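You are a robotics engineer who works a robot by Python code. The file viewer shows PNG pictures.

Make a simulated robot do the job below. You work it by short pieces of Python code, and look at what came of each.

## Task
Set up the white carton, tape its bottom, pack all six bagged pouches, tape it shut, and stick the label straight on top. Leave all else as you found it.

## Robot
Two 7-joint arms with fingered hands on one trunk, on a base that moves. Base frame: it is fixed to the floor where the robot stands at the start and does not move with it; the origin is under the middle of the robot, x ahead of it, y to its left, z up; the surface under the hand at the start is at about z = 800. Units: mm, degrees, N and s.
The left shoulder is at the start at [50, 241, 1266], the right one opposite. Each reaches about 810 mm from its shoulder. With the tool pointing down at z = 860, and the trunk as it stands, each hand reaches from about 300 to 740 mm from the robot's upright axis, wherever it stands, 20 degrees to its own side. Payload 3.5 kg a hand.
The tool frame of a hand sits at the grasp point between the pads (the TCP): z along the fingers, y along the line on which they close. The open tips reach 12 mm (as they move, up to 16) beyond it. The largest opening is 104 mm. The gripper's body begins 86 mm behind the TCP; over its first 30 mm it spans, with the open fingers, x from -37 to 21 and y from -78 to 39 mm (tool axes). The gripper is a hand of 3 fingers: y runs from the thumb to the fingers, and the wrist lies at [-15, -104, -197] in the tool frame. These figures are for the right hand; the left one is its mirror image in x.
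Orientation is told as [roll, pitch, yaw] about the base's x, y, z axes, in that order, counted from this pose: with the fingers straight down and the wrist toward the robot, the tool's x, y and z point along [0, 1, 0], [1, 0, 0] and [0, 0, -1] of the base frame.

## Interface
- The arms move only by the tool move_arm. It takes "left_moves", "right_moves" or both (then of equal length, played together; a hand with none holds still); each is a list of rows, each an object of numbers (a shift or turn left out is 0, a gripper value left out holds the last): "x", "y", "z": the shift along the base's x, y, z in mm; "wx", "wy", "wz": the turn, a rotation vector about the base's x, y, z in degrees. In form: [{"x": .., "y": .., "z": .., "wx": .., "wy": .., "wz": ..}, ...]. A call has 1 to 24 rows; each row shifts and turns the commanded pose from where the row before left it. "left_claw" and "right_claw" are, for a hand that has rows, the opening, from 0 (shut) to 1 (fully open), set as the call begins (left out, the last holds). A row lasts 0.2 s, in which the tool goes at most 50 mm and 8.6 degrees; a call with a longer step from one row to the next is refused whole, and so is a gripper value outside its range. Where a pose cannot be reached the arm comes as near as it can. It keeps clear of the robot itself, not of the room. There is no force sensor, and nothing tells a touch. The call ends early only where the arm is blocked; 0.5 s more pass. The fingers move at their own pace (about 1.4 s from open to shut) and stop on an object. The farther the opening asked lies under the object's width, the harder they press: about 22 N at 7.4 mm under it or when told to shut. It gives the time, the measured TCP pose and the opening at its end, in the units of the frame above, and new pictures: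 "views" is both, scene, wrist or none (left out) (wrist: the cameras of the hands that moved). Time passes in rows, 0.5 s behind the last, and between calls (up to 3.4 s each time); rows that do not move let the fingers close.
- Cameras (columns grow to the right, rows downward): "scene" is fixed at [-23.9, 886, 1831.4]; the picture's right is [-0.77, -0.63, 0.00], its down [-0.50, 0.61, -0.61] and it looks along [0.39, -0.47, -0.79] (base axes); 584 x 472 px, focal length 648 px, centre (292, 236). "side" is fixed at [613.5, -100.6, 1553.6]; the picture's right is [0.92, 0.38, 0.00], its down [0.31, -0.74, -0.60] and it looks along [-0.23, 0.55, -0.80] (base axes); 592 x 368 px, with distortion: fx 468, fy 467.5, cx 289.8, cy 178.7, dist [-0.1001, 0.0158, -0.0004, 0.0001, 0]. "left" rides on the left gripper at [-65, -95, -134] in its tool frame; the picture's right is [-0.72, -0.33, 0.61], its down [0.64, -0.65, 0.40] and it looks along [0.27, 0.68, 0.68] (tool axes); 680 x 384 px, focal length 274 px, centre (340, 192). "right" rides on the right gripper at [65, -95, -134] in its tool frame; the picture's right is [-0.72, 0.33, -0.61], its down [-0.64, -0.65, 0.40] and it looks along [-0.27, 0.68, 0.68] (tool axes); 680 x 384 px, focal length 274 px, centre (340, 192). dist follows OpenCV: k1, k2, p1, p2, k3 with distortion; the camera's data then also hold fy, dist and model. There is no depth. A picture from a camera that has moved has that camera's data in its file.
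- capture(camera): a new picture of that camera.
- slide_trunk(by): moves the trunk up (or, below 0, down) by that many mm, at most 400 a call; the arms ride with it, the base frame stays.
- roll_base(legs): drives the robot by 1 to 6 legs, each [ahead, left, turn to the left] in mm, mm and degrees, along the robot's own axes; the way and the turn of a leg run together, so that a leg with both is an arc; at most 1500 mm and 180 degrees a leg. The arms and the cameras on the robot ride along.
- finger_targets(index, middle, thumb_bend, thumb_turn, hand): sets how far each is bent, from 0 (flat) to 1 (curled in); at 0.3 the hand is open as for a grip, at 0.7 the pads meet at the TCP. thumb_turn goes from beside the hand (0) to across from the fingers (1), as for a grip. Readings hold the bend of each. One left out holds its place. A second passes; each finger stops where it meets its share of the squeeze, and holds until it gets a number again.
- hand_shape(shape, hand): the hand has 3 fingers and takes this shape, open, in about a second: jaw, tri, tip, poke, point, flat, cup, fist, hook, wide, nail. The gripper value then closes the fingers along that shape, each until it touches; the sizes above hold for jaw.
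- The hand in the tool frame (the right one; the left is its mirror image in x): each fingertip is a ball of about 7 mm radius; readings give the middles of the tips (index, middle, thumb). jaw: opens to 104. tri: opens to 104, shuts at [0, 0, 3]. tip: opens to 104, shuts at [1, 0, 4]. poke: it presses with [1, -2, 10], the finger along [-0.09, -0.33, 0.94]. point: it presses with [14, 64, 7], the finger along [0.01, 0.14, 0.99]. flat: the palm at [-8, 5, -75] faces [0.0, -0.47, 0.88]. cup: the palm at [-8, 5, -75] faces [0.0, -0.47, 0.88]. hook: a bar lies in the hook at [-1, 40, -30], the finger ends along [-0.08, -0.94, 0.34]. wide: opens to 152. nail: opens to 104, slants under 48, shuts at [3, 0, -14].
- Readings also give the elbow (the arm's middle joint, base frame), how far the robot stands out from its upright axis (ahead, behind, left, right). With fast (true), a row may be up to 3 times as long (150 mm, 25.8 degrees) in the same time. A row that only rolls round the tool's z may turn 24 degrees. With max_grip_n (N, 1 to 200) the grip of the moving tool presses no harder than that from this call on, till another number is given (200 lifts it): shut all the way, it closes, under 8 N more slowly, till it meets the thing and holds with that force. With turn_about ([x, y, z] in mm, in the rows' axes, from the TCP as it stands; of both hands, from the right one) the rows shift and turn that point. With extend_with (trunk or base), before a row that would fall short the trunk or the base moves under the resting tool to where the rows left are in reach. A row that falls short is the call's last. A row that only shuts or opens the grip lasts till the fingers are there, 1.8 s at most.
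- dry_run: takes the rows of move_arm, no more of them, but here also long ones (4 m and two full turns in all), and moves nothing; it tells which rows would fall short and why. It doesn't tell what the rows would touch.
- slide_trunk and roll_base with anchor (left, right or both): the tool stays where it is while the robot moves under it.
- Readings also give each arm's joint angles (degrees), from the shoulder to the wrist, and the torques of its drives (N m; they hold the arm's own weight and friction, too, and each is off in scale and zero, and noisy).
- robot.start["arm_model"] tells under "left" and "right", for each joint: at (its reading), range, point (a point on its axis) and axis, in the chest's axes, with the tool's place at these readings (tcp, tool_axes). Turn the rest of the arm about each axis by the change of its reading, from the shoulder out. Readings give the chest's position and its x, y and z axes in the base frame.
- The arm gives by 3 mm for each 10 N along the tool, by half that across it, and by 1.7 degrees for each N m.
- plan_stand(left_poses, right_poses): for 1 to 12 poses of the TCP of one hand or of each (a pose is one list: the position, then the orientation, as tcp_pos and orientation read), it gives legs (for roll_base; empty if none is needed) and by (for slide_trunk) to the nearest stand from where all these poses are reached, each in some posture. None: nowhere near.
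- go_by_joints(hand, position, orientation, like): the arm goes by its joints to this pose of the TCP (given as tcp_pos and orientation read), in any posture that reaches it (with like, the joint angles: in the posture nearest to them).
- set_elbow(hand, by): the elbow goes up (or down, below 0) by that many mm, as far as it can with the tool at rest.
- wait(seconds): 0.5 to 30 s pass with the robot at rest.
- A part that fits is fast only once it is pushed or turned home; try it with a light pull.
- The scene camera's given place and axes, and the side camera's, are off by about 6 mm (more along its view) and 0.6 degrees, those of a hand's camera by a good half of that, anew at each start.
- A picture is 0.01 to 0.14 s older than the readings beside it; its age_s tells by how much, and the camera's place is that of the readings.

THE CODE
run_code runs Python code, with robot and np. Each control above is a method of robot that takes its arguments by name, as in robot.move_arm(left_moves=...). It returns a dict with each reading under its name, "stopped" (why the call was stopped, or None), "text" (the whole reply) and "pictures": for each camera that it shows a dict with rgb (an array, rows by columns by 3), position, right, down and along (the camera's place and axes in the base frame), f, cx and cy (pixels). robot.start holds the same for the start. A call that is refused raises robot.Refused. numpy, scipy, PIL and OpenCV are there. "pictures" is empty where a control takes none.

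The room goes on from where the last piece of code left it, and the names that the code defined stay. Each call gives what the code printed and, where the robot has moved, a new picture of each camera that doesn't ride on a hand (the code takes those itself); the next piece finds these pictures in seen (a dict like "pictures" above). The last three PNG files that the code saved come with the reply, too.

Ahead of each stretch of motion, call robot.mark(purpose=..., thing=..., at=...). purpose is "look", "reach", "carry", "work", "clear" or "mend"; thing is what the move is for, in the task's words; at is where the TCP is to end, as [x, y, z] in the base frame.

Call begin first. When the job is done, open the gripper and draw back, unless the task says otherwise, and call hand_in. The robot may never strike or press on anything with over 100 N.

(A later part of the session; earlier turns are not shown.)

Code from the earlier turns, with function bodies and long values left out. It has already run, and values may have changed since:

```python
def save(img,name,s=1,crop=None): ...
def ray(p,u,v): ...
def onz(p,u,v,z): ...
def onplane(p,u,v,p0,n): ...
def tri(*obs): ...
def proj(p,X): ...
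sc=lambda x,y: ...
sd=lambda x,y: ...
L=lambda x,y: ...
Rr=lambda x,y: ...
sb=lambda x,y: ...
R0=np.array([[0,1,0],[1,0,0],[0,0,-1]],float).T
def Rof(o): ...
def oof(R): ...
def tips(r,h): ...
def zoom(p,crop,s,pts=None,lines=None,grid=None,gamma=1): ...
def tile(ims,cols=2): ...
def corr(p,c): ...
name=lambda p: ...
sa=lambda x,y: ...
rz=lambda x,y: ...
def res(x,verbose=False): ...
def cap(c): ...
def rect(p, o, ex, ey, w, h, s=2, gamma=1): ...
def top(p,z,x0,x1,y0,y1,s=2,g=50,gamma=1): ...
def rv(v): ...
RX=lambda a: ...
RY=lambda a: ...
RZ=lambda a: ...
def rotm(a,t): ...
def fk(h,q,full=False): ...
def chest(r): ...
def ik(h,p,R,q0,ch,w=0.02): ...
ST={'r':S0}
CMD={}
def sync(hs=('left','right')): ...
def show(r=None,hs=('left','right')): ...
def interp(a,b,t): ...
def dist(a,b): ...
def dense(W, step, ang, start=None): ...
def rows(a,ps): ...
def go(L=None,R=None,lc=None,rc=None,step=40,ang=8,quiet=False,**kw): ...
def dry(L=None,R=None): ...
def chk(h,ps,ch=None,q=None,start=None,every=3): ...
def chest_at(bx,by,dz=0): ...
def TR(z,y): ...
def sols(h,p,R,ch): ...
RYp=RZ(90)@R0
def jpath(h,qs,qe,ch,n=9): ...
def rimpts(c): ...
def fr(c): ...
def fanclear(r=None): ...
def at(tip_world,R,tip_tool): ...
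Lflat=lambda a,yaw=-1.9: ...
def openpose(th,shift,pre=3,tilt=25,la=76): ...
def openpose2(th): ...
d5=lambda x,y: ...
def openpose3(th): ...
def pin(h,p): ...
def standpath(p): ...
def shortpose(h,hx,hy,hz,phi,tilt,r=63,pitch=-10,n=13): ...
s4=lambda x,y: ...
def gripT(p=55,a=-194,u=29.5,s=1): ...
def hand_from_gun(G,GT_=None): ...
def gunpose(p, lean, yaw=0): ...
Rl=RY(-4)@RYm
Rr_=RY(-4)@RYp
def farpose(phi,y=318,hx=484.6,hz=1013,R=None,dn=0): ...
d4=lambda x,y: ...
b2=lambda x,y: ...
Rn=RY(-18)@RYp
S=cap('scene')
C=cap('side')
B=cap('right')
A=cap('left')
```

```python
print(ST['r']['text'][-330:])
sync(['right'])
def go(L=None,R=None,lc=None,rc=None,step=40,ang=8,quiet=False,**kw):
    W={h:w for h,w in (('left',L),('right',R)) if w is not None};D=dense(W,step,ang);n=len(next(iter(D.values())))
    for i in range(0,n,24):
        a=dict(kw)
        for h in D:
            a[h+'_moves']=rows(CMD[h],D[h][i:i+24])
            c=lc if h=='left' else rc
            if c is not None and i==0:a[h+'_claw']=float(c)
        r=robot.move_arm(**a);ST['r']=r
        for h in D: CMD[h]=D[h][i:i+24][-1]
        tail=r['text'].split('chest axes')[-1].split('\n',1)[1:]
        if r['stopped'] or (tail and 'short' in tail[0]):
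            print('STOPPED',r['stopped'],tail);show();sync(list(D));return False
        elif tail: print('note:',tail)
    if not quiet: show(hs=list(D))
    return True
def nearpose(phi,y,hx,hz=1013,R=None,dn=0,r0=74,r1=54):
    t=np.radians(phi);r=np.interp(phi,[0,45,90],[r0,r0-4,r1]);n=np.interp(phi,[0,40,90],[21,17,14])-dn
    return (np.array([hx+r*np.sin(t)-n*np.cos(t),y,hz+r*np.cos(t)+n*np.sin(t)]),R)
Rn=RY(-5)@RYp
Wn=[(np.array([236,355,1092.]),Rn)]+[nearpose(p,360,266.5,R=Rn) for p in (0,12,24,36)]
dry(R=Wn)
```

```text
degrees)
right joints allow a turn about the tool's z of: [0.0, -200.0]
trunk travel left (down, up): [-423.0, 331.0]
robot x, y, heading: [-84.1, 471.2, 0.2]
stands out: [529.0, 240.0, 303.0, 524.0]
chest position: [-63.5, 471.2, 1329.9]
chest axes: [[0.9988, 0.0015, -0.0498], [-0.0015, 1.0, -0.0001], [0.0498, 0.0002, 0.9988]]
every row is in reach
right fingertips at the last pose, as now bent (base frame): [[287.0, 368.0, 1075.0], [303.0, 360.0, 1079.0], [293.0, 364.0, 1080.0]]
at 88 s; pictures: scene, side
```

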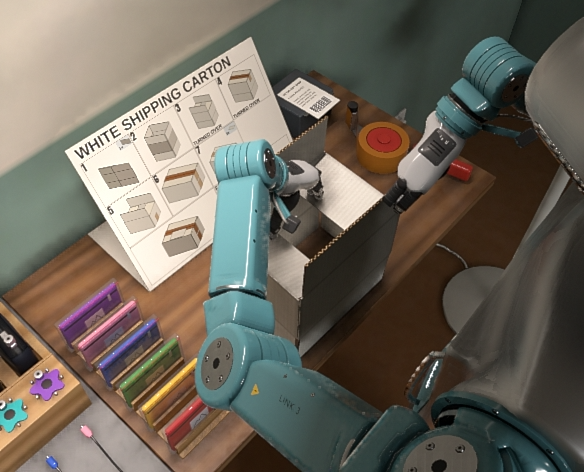

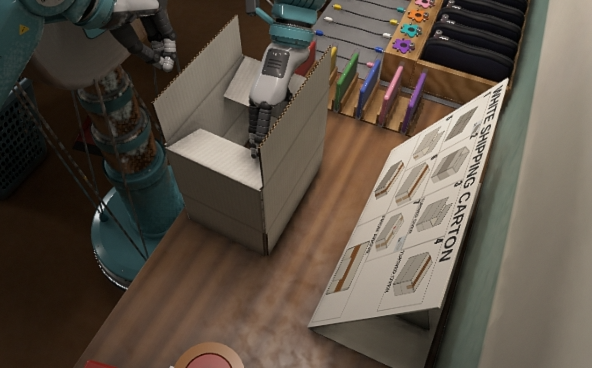

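```python
print([l for l in ST['r']['text'].split('\n') if 'short' in l or 'command' in l])
robot.mark(purpose='work',thing='long bottom flaps',at=[293,360,1080])
go(R=Wn[:1],step=30)
p=np.array(ST['r']['right_tcp_pos'])
if np.linalg.norm(p-CMD['right'][0])<5:
    go(R=Wn[1:4],step=14);show(hs=['left'])
S=cap('scene');C=cap('side');B=cap('right')
zoom(S,(190,120,440,380),4,grid=20).save('a.png');zoom(C,(120,10,370,300),4,grid=20).save('b.png')
```

```text
['right hand out of reach, approached as far as the arm can: row 12 (row 12: joint 4 at its end (1 is at the shoulder); short by 36.0 mm and 0.0 degrees)']
t 88.6 stopped: None base [-84.1, 471.2, 0.2] chest [-63.7, 471.2, 1329.9]
  right [ 236.   356.1 1091. ] [-4.8, -0.2, 90.2] gap 0.1 bend [0.69, 0.72, 0.7, 1.0] err [ 0.   1.1 -1. ] [0.2 0.2 0.2] 
    q [34.6, 38.0, -30.3, 133.4, 76.3, -91.1, -24.7] tq [9.01, 1.89, 2.93, 1.98, 0.13, 0.63, 0.08] elb [108.5, 58.6, 1130.3]
t 90.1 stopped: None base [-84.1, 471.2, 0.2] chest [-65.9, 472.6, 1329.6]
  right [ 276.2  361.4 1086.7] [-4.8, -0.3, 89.8] gap 0.1 bend [0.69, 0.72, 0.7, 1.0] err [-2.5  1.4  0.5] [ 0.3  0.2 -0.2] 
    q [38.6, 35.0, -32.3, 124.0, 75.5, -90.6, -29.6] tq [10.69, 1.8, 3.6, 1.64, -0.6, 0.76, -0.08] elb [124.7, 68.1, 1132.0]
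t 90.1 stopped: None base [-84.1, 471.2, 0.2] chest [-65.9, 472.6, 1329.6]
  left [393.1 367.6 995.4] [4.3, -0.3, -89.8] gap 92.7 bend [0.3, 0.3, 0.38, 0.98] err [1.1 0.6 1.4] [-0.3 -0.3  0.2] 
    q [56.3, -1.9, -56.1, 66.1, 62.3, -69.0, -41.5] tq [10.97, -2.28, 2.81, 3.1, 0.5, -0.27, 0.0] elb [208.9, 680.3, 1163.1]
at 90 s; pictures: scene, side, a.png, b.png
```

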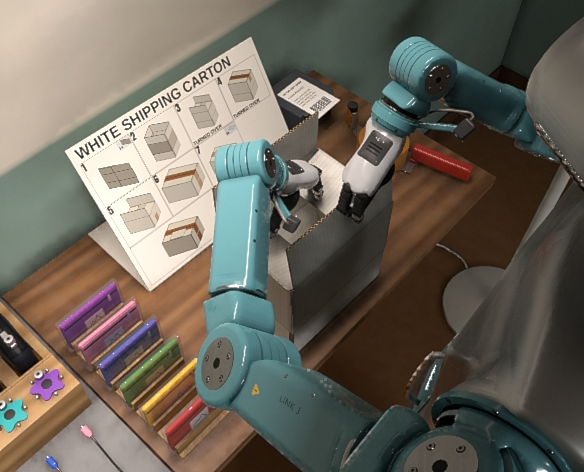

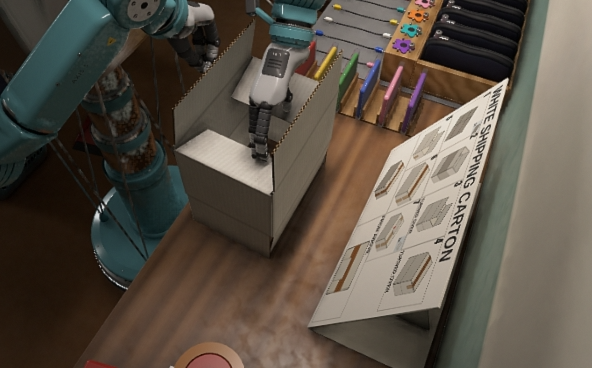

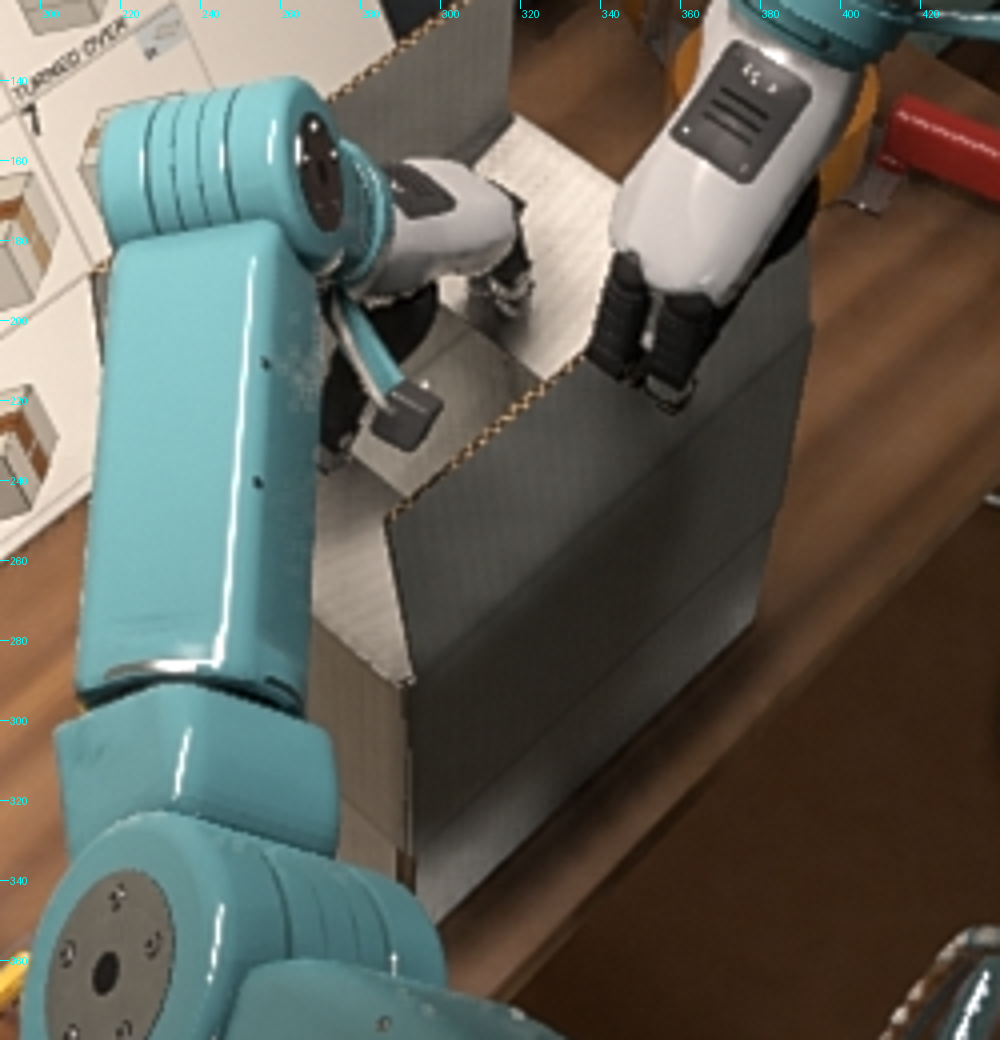

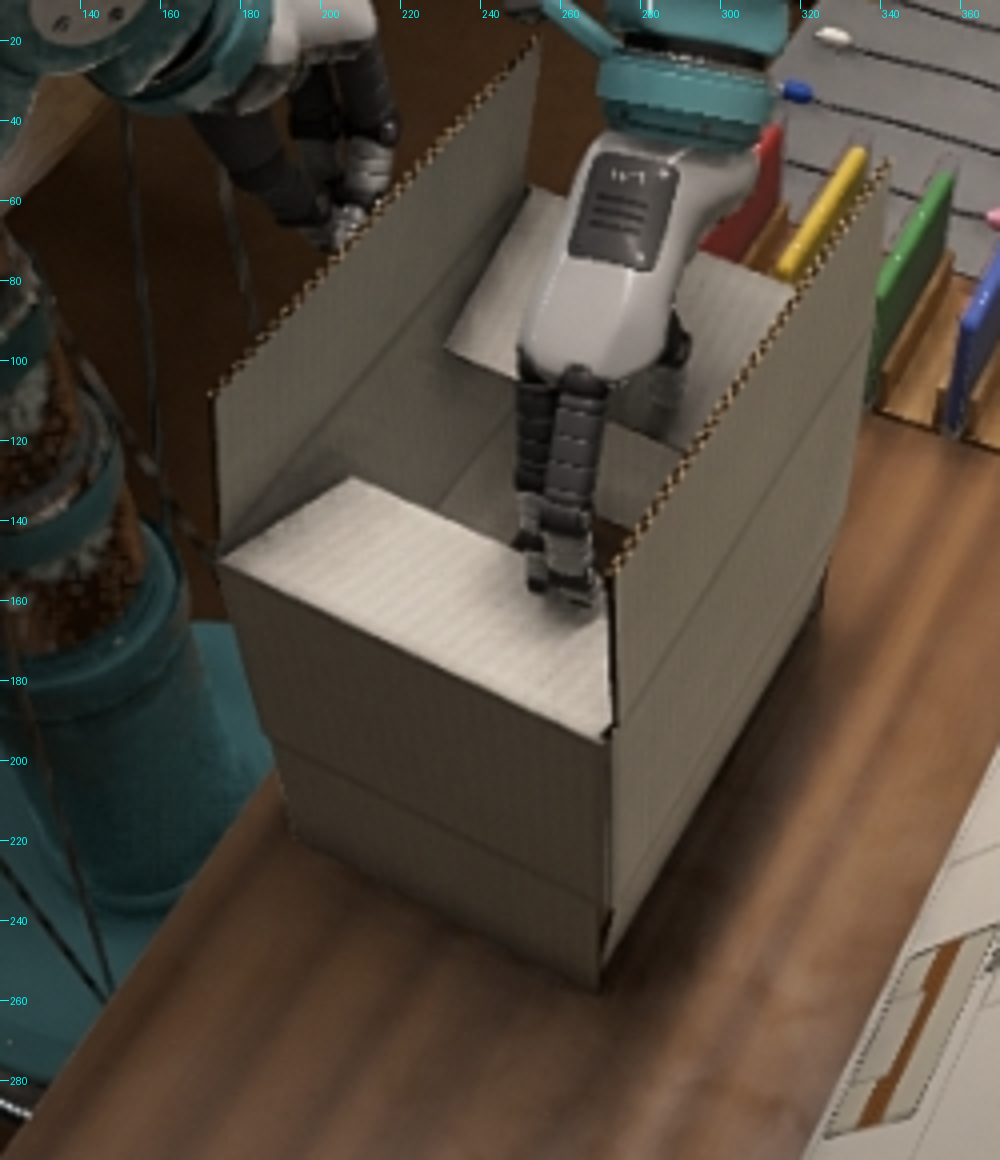

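```python
s4=lambda x,y:(S,190+x/4,120+y/4);d4=lambda x,y:(C,120+x/4,10+y/4)
print('near top l',tri(s4(388,517),d4(538,38)),'hinge nl',tri(s4(412,682),d4(530,187)),'hinge fr',tri(s4(516,115),d4(608,737)),'hinge nr',tri(s4(812,327),d4(220,556)))
print('bot nr',tri(s4(756,622),d4(293,835)),'bot fr short',onz(*d4(598,992),800),'lowcr fr',onz(*d4(606,915),887),'near top r',onz(*d4(213,397),1096),'far top r',onz(*d4(610,577),1098))
zoom(B,(0,0,680,384),2,gamma=0.7).save('c.png');zoom(C,(240,150,340,280),8,gamma=0.7).save('b.png')
```

```text
near top l (array([ 307.1,  488.8, 1101.2]), array([0.2, 0.2])) hinge nl (array([ 293.2,  494.2, 1015.4]), array([2.2, 2.2])) hinge fr (array([ 444.5,  237.3, 1008.7]), array([0.9, 0.9])) hinge nr (array([ 275.6,  256. , 1012.4]), array([0.4, 0.4]))
bot nr (array([268.5, 258.9, 801.9]), array([1.5, 1.5])) bot fr short [433.3 238.7 800. ] lowcr fr [442.8 232.5 887. ] near top r [ 287.8  262.7 1096. ] far top r [ 448.2  238.9 1098. ]
at 90 s; pictures: c.png, b.png
```

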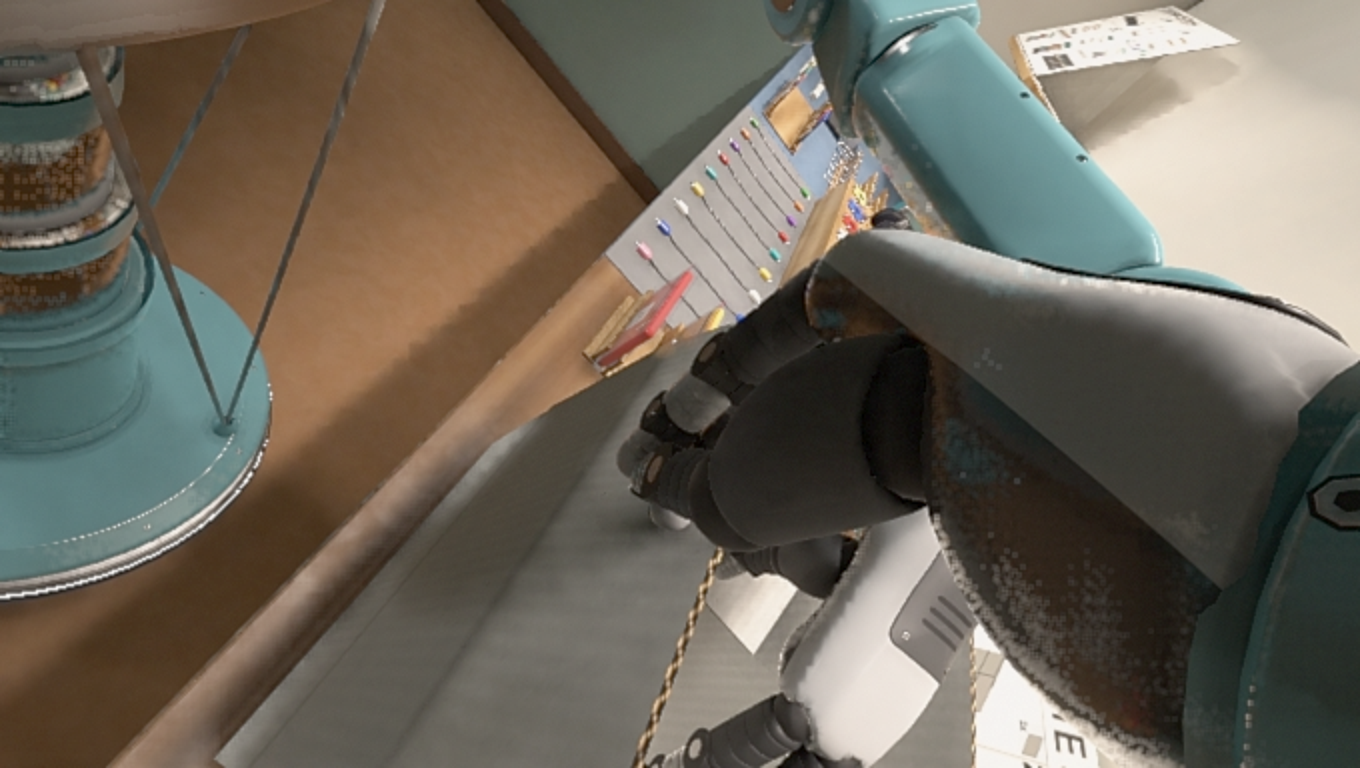

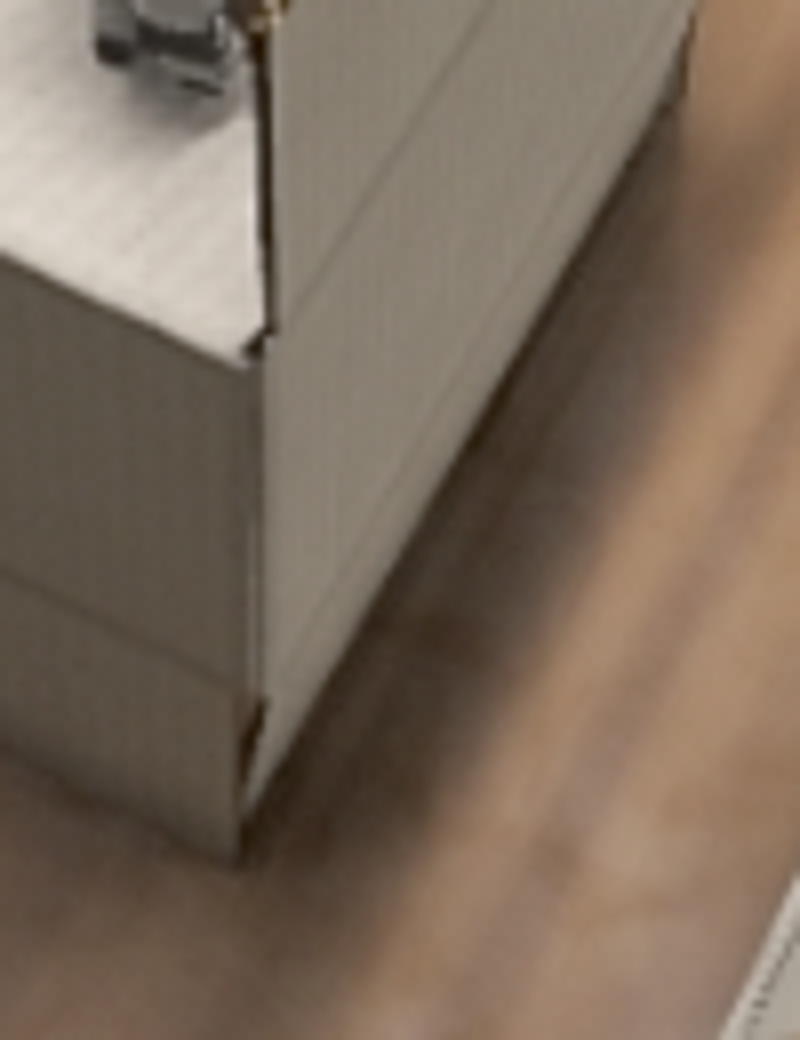

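```python
go(L=[([392,367,987],Rl)],quiet=True)
go(R=[([288,360,1079],Rn),([299,360,1069],Rn)],step=12);show(hs=['left'])
S=cap('scene');C=cap('side')
zoom(S,(190,120,440,380),4,grid=20).save('a.png');zoom(C,(120,10,370,300),4,grid=20).save('b.png')
```

```text
t 94.2 stopped: None base [-84.1, 471.2, 0.2] chest [-66.6, 471.7, 1328.0]
  right [ 296.2  359.6 1070.4] [-4.9, -0.3, 89.8] gap 0.1 bend [0.69, 0.72, 0.7, 1.0] err [-2.8 -0.4  1.4] [ 0.3  0.1 -0.2] 
    q [38.7, 34.0, -33.4, 118.6, 74.3, -88.9, -34.0] tq [10.44, 2.26, 3.9, 1.53, -0.7, 0.78, -0.06] elb [126.4, 75.6, 1132.0]
t 94.2 stopped: None base [-84.1, 471.2, 0.2] chest [-66.6, 471.7, 1328.0]
  left [393.1 368.8 988.5] [4.4, -0.3, -89.8] gap 89.8 bend [0.31, 0.3, 0.38, 0.98] err [1.1 1.8 1.5] [-0.3 -0.4  0.2] 
    q [56.7, -1.6, -57.7, 65.2, 63.6, -67.4, -41.8] tq [10.36, -2.01, 2.97, 3.37, 0.54, -0.21, 0.0] elb [208.8, 676.8, 1162.3]
at 94 s; pictures: scene, side, a.png, b.png
```

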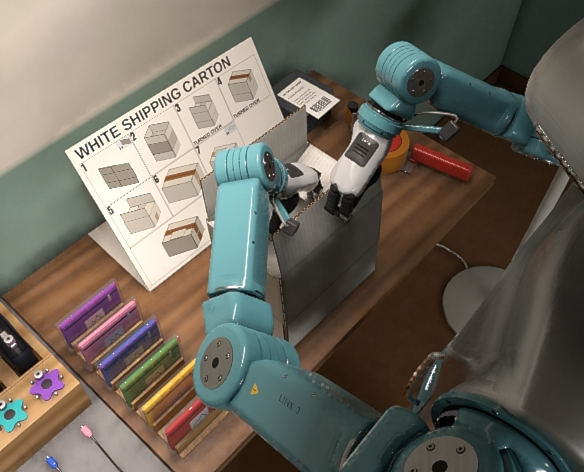

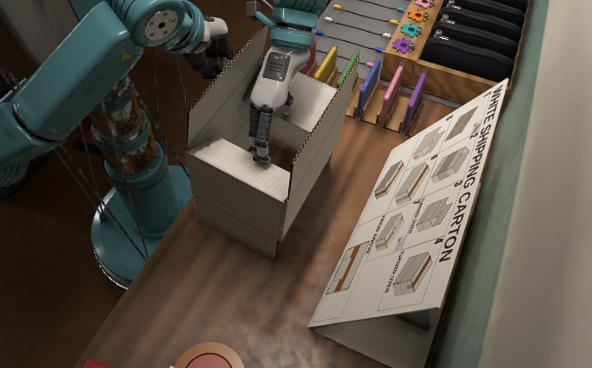

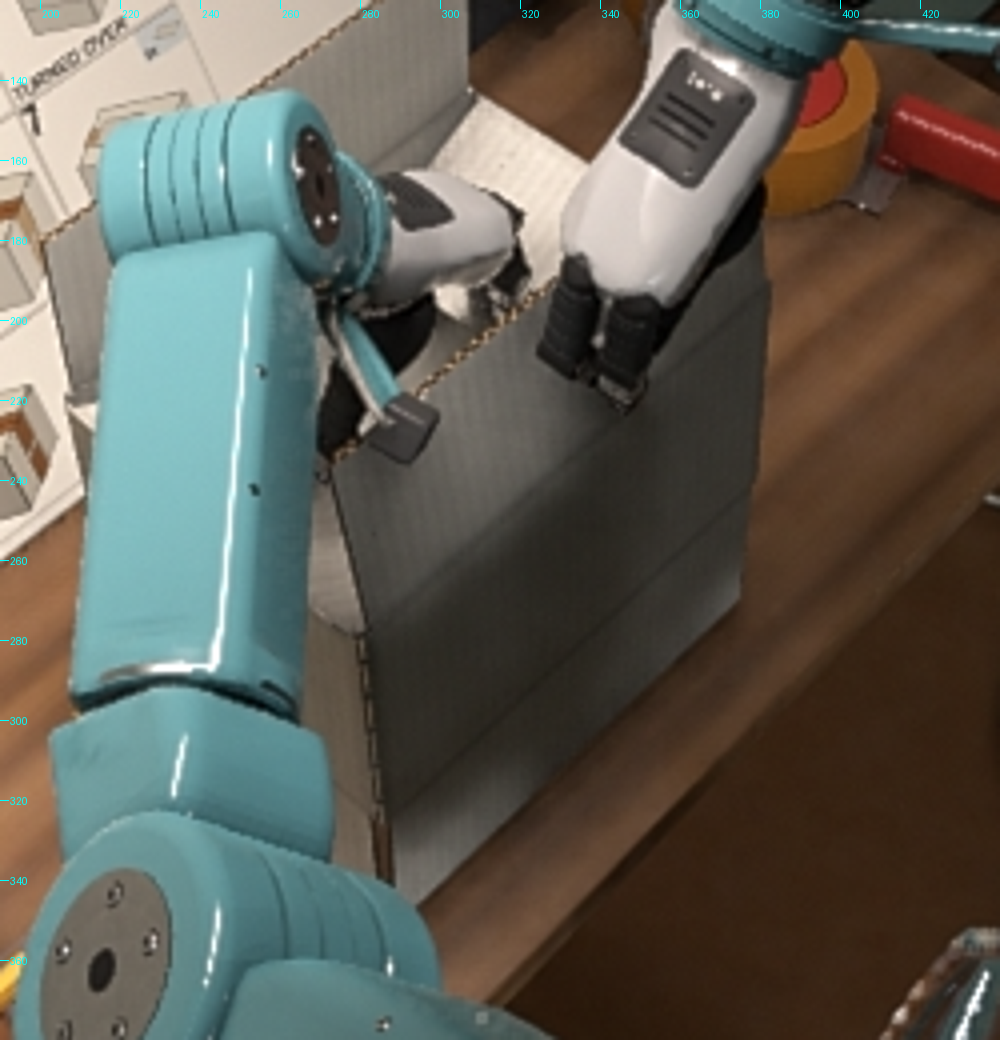

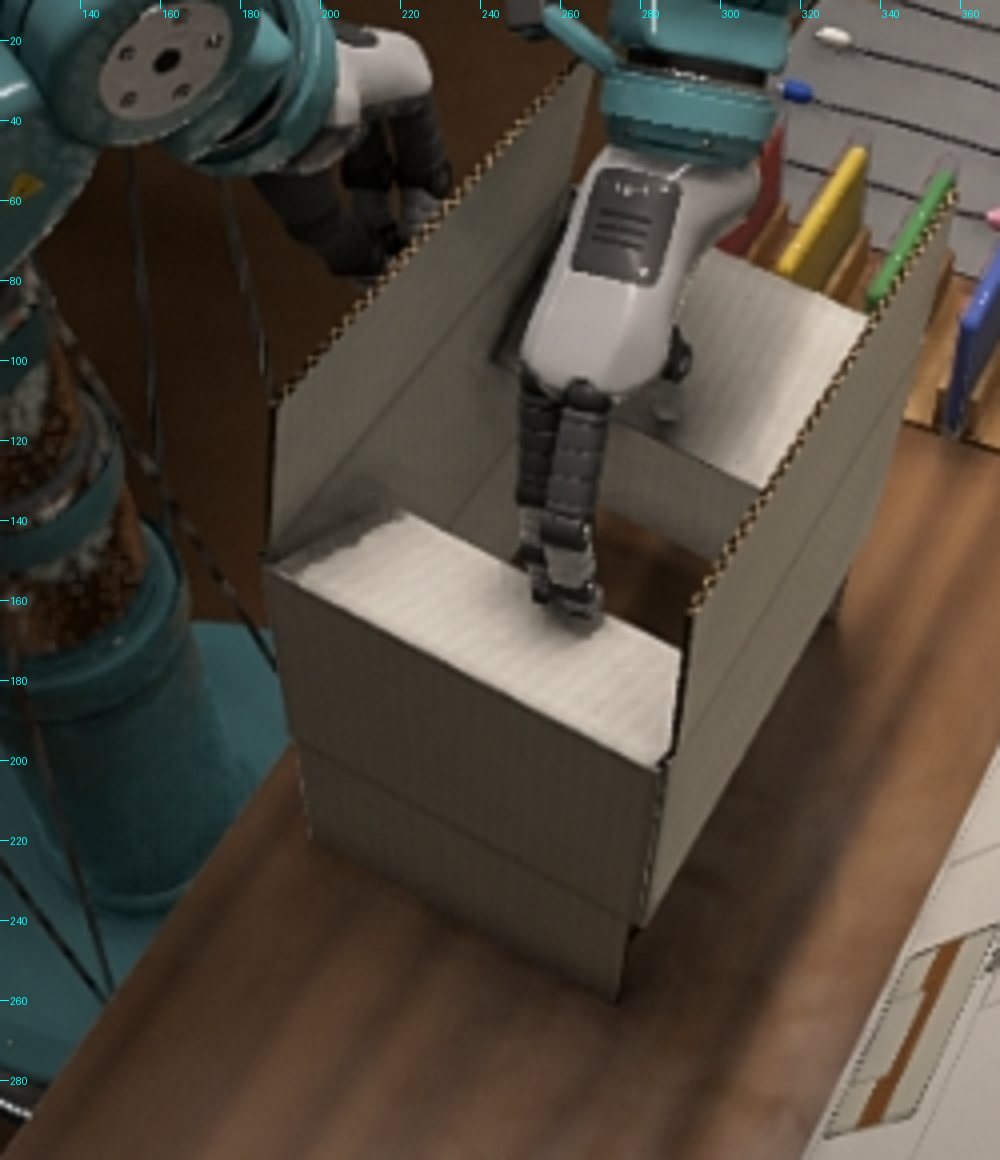

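```python
robot.mark(purpose='mend',thing='white carton',at=[245,345,1100])
go([([384,367,995],Rl),([376,367,1006],Rl),([372,367,1018],Rl)],[([281,360,1076],Rn),([263,358,1084],Rn),([245,350,1100],Rn)],step=20)
S=cap('scene');C=cap('side')
zoom(S,(190,120,440,380),4,grid=20).save('a.png');zoom(C,(120,10,370,300),4,grid=20).save('b.png')
```

```text
t 95.9 stopped: None base [-84.1, 471.2, 0.2] chest [-66.0, 471.6, 1328.3]
  left [ 371.2  368.6 1019.5] [4.1, -0.1, -89.9] gap 91.5 bend [0.31, 0.3, 0.38, 0.97] err [-0.8  1.6  1.5] [-0.1 -0.1  0.1] 
    q [56.9, 0.8, -57.7, 75.4, 62.3, -71.9, -34.2] tq [12.87, -2.16, 4.25, 2.94, 0.09, 0.26, -0.05] elb [206.9, 693.0, 1162.6]
  right [ 244.6  350.1 1099.7] [-4.9, -0.3, 89.7] gap 0.1 bend [0.69, 0.72, 0.7, 1.0] err [-0.4  0.1 -0.3] [ 0.3  0.1 -0.3] 
    q [35.8, 38.1, -28.7, 132.2, 77.9, -92.2, -25.1] tq [9.74, 1.91, 3.0, 1.44, 0.29, 0.51, 0.02] elb [110.7, 60.6, 1138.6]
at 96 s; pictures: scene, side, a.png, b.png
```

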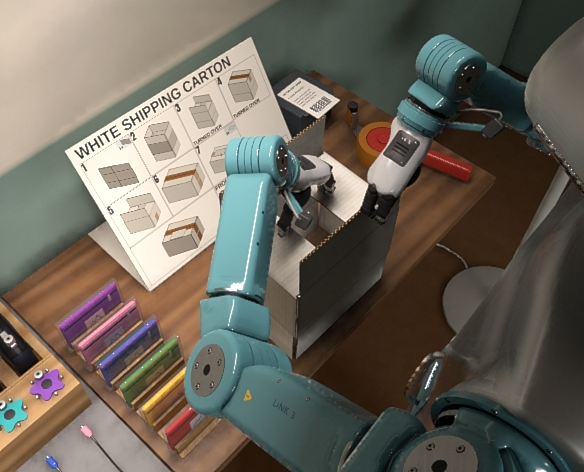

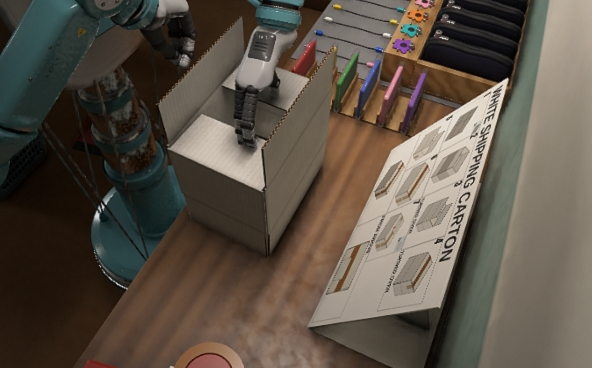

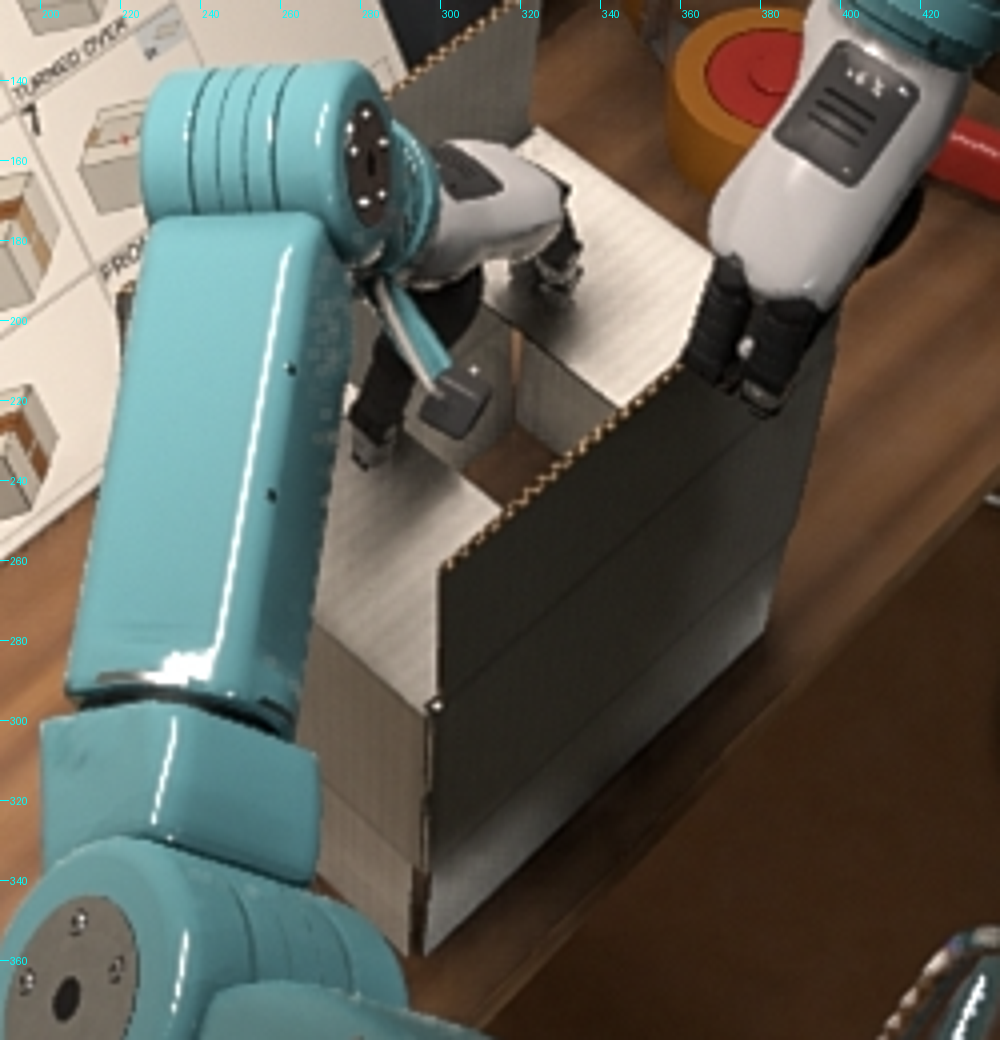

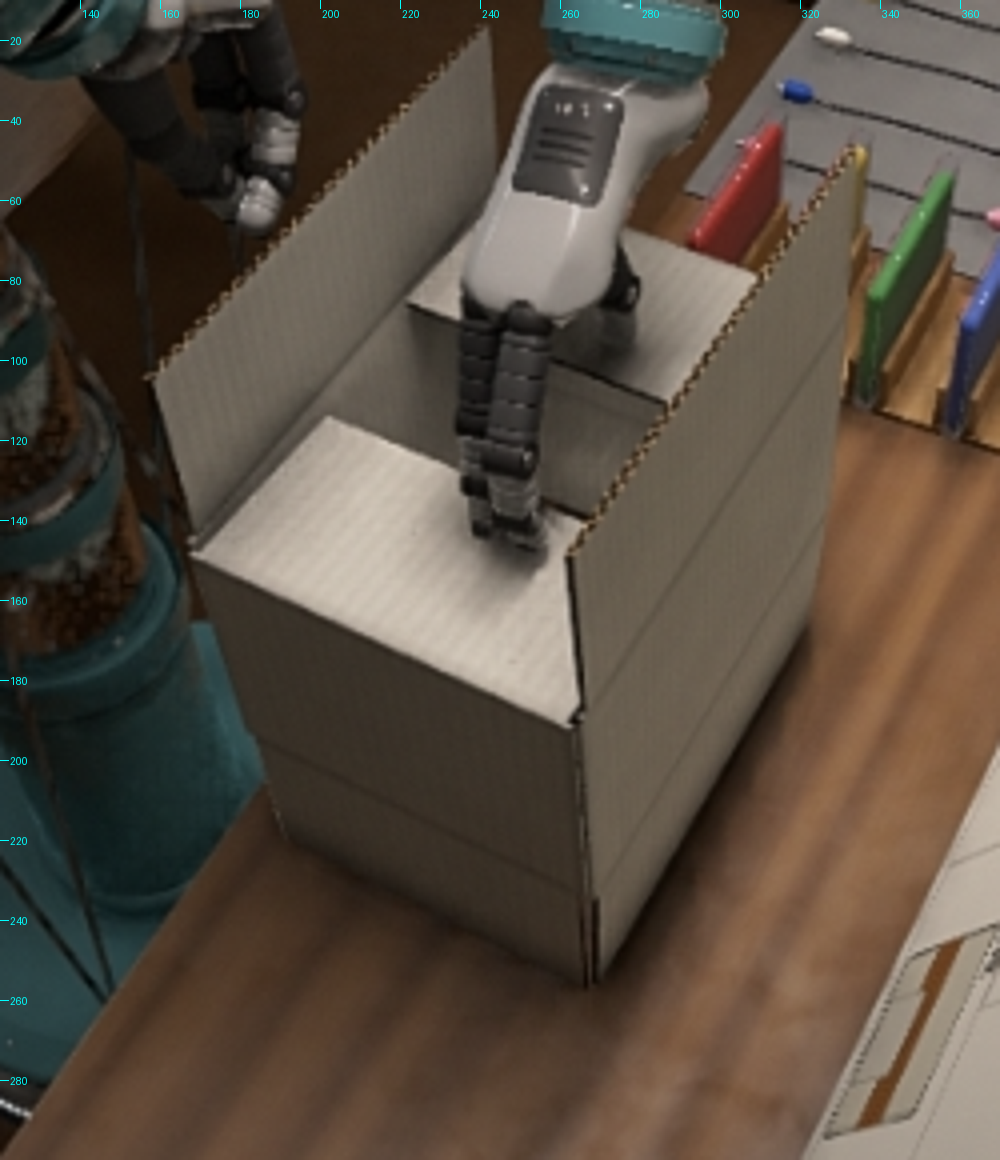

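```python
s4=lambda x,y:(S,190+x/4,120+y/4);d4=lambda x,y:(C,120+x/4,10+y/4)
nl=onz(*s4(434,708),1012);fr=tri(s4(536,128),d4(574,719))[0];nr=onz(*d4(193,545),1012);fl=onz(*d4(850,148),1098);print(nl,fr,nr,fl,tri(s4(442,570),d4(488,28)))
cc=(nl+fr)/2;yaw=-np.degrees(np.arctan2(nl[0]-nr[0],nl[1]-nr[1]));print(cc,yaw)
Rb=RZ(yaw);cb=np.array([cc[0],cc[1],0])
robot.mark(purpose='reach',thing='long bottom flaps',at=[float(v) for v in cb+Rb@[0,95,1130]])
Lw=[([371,370,1075],Rl),([369,385,1135],Rl),(cb+Rb@[3,60,1150],RZ(-45)@R0),(cb+Rb@[0,97,1150],Rb@R0)]
Rw=[([244,345,1112],Rn),([246,330,1130],Rn),([275,325,1135],Rn),(cb+Rb@[0,-8,1125],Rb@RY(-3)@RYp)]
go(Lw,Rw,rc=0.85,step=45)
r=robot.finger_targets(index=0.0,middle=0.06,thumb_bend=0.0,thumb_turn=0.97,hand='left');ST['r']=r;print(r['left_fingertips'],r['left_bend'],r['right_fingertips'])
```

```text
[ 279.2  495.  1012. ] [ 431.4  239.  1010.7] [ 263.1  257.3 1012. ] [ 448.1  472.9 1098. ] (array([ 281.4,  492.2, 1097.2]), array([1., 1.]))
[ 355.3  367.  1011.3] -3.8958486503473004
t 99.8 stopped: None base [-84.1, 471.2, 0.2] chest [-65.5, 471.1, 1331.0]
  left [ 360.7  465.  1151.2] [0.0, -0.3, -3.7] gap 101.0 bend [0.31, 0.3, 0.3, 0.97] err [-1.2  1.2  1.2] [-0.  -0.3  0.2] 
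    q [77.5, 12.3, -70.8, 110.5, 41.8, -105.8, 77.9] tq [13.32, -0.54, 6.36, 1.08, -0.48, 0.26, -0.06] elb [248.1, 750.5, 1257.1]
  right [ 355.6  359.3 1123.8] [-2.8, -0.4, 86.2] gap 88.7 bend [0.36, 0.36, 0.36, 0.98] err [ 0.8  0.3 -1.2] [0.4 0.2 0.1] 
    q [51.7, 28.8, -32.9, 105.3, 77.9, -94.3, -32.6] tq [12.76, 1.44, 4.29, 2.71, 0.16, 0.61, 0.13] elb [176.2, 101.1, 1166.8]
[[-9.4, 75.0, -4.8], [10.5, 93.8, -10.2], [-6.7, -74.4, -4.0]] [0.17, 0.09, 0.14, 0.92] [[5.6, 50.3, 4.4], [-10.7, 51.3, 4.2], [0.0, -52.6, 3.0]]
at 101 s; pictures: scene, side
```

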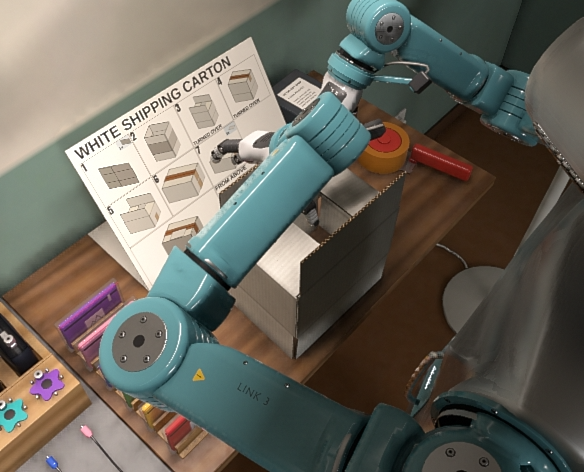

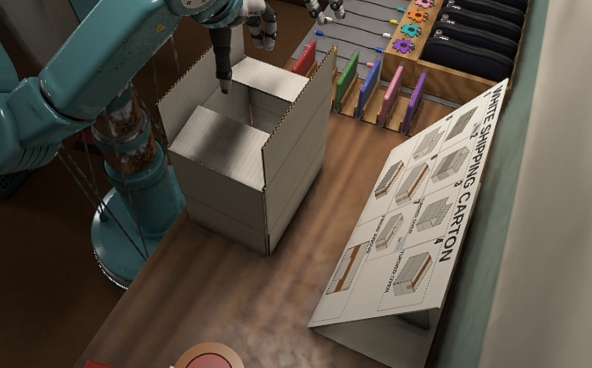

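```python
robot.mark(purpose='work',thing='short bottom flaps',at=[355,367,1017])
Rs=Rb@RY(-3)@RYp
go(R=[(cb+Rb@[0,0,1060],Rs),(cb+Rb@[0,0,1016],Rs)],step=[35,22]);r=ST['r'];print(r['left_fingertips'],r['left_bend'],r['right_fingertips']);print(tips(r,'left'))
zoom(cap('left'),(0,0,680,384),2).save('a.png');zoom(cap('right'),(0,0,680,384),2).save('b.png')
```

```text
t 102.5 stopped: None base [-84.1, 471.2, 0.2] chest [-65.6, 471.2, 1331.0]
  right [ 353.6  369.1 1015.9] [-2.9, -0.5, 86.1] gap 88.6 bend [0.36, 0.36, 0.36, 0.98] err [-1.7  2.1 -0.1] [ 0.5  0.1 -0. ] 
    q [40.3, 28.8, -37.3, 100.8, 70.2, -82.7, -42.4] tq [10.6, 2.34, 3.48, 3.16, 0.11, 0.34, 0.07] elb [143.5, 101.9, 1125.7]
[[-10.4, 89.9, -16.8], [11.6, 98.2, -12.3], [-7.2, -74.8, -5.1]] [0.05, 0.06, 0.1, 0.92] [[5.6, 50.3, 4.4], [-11.0, 51.0, 3.8], [0.0, -52.6, 3.0]]
[[ 449.8  448.4 1168.5]
 [ 459.6  469.7 1164. ]
 [ 285.8  463.  1156.2]]
at 102 s; pictures: scene, side, a.png, b.png
```

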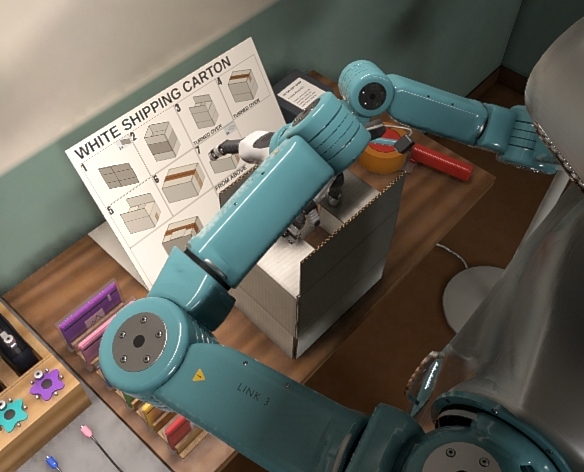

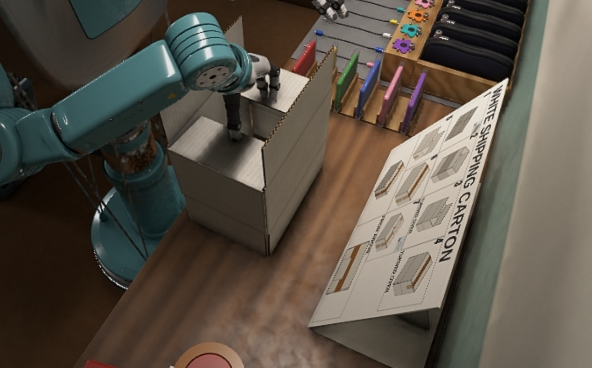

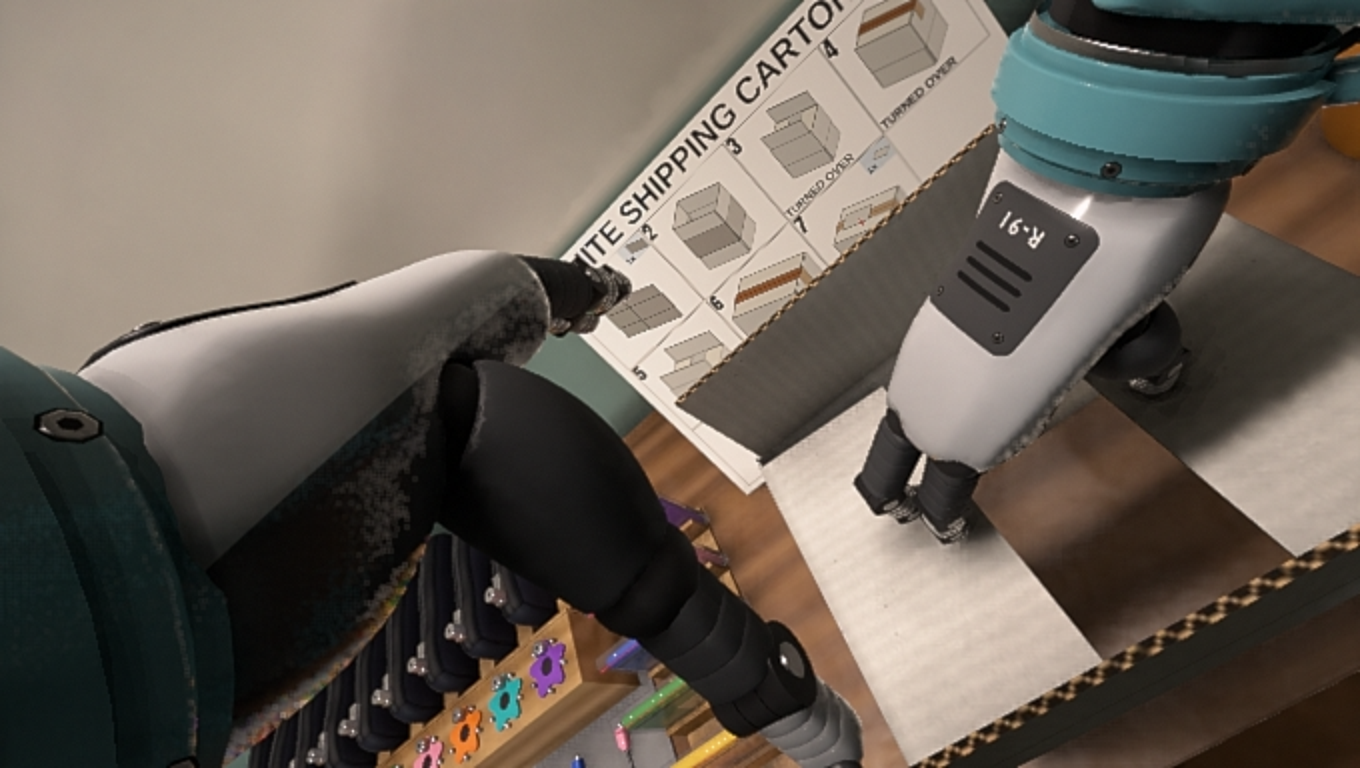

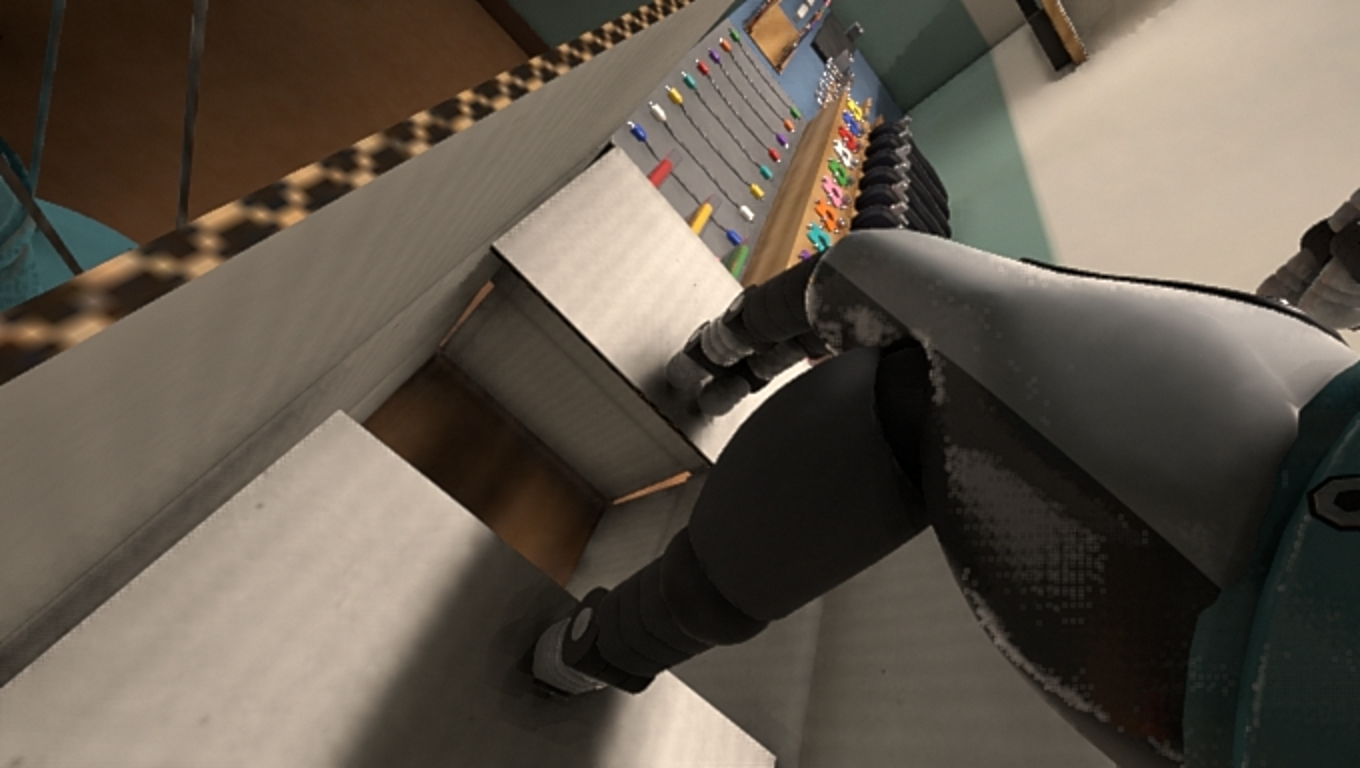

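```python
robot.mark(purpose='reach',thing='long bottom flaps',at=[float(v) for v in CMD['left'][0]])
r=robot.hand_shape(shape='wide',hand='left');ST['r']=r;print(r['left_fingertips'],r['left_bend'],r['left_finger_gap'])
r=robot.finger_targets(index=0.0,middle=0.0,hand='left');ST['r']=r;print(r['left_fingertips'],r['left_bend'],r['left_finger_gap'])
```

```text
[[-5.3, 82.9, -15.1], [10.6, 82.9, -12.4], [1.4, -83.5, -13.8]] [0.14, 0.16, 0.0, 1.0] 151.3
[[-12.1, 96.8, -23.9], [10.9, 92.9, -9.9], [0.7, -83.7, -15.2]] [0.0, 0.09, 0.0, 1.0] 166.1
at 105 s; pictures: scene, side
```

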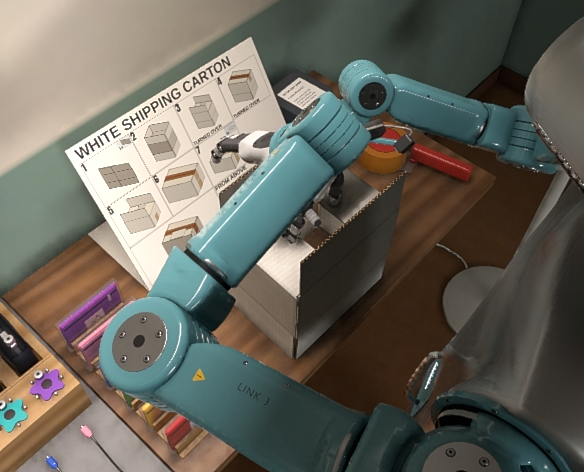

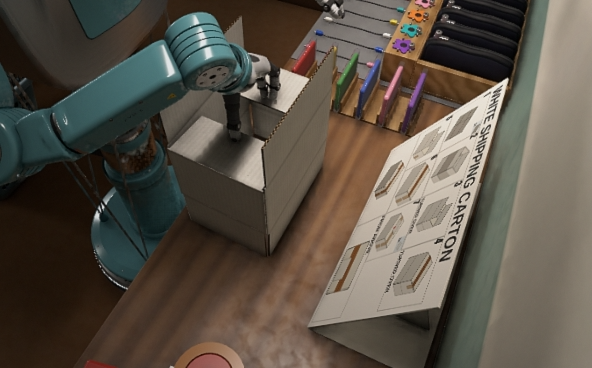

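```python
A=cap('left');r=ST['r'];ft=np.array(r['left_fingertips']);thL=np.array([0.7,-83.7,-15.2])
e1=onz(A,680/2,402/2,1098);e2=onz(A,995/2,127/2,1098);print(e1,e2)
cbx=lambda p:Rb.T@(np.array(p)-cb)
print(cbx(e1),cbx(e2),cbx([281.4,492.2,1097]))
Lw=[at(cb+Rb@[-97,94,1105],Rb@RY(-10)@R0,thL),at(cb+Rb@[-96,94,1083],Rb@RY(-11)@R0,thL),at(cb+Rb@[-85,94,1081],Rb@RY(-10)@R0,thL),at(cb+Rb@[-85,94,1080],Rb@RY(-4)@R0,thL)]
robot.mark(purpose='reach',thing='long bottom flaps',at=[float(v) for v in Lw[-1][0]])
go(L=Lw,step=[30,22,11,12],ang=6);r=ST['r'];print([cbx(p) for p in tips(r,'left')],r['left_fingertips'])
zoom(cap('left'),(0,0,680,384),2).save('a.png');zoom(cap('side'),(200,0,370,120),7,grid=20).save('b.png');zoom(cap('right'),(0,0,680,384),2).save('c.png')
```

```text
[ 448.1  472.3 1098. ] [ 434.8  293.1 1098. ]
[  85.4  111.4 1098. ] [  84.3  -68.3 1098. ] [ -82.2  119.9 1097. ]
t 106.4 stopped: None base [-84.1, 471.2, 0.2] chest [-66.5, 472.3, 1328.7]
  left [ 360.5  458.5 1078.9] [-0.3, -2.8, -4.0] gap 166.0 bend [0.0, 0.0, 0.0, 1.0] err [-0.7 -1.6  8.2] [-0.2  1.2 -0.1] 
    q [70.9, 13.9, -79.3, 110.7, 31.3, -98.2, 81.5] tq [6.57, 1.52, 1.77, -0.21, 0.05, 0.1, -0.16] elb [236.5, 756.4, 1218.6]
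[array([  94.3,   79.6, 1109.3]), array([ 104. ,  102.4, 1103.4]), array([ -86. ,   92.9, 1090.8])] [[-12.0, 96.7, -25.6], [10.8, 106.1, -19.4], [1.0, -84.3, -16.0]]
at 106 s; pictures: scene, side, a.png, b.png, c.png
```

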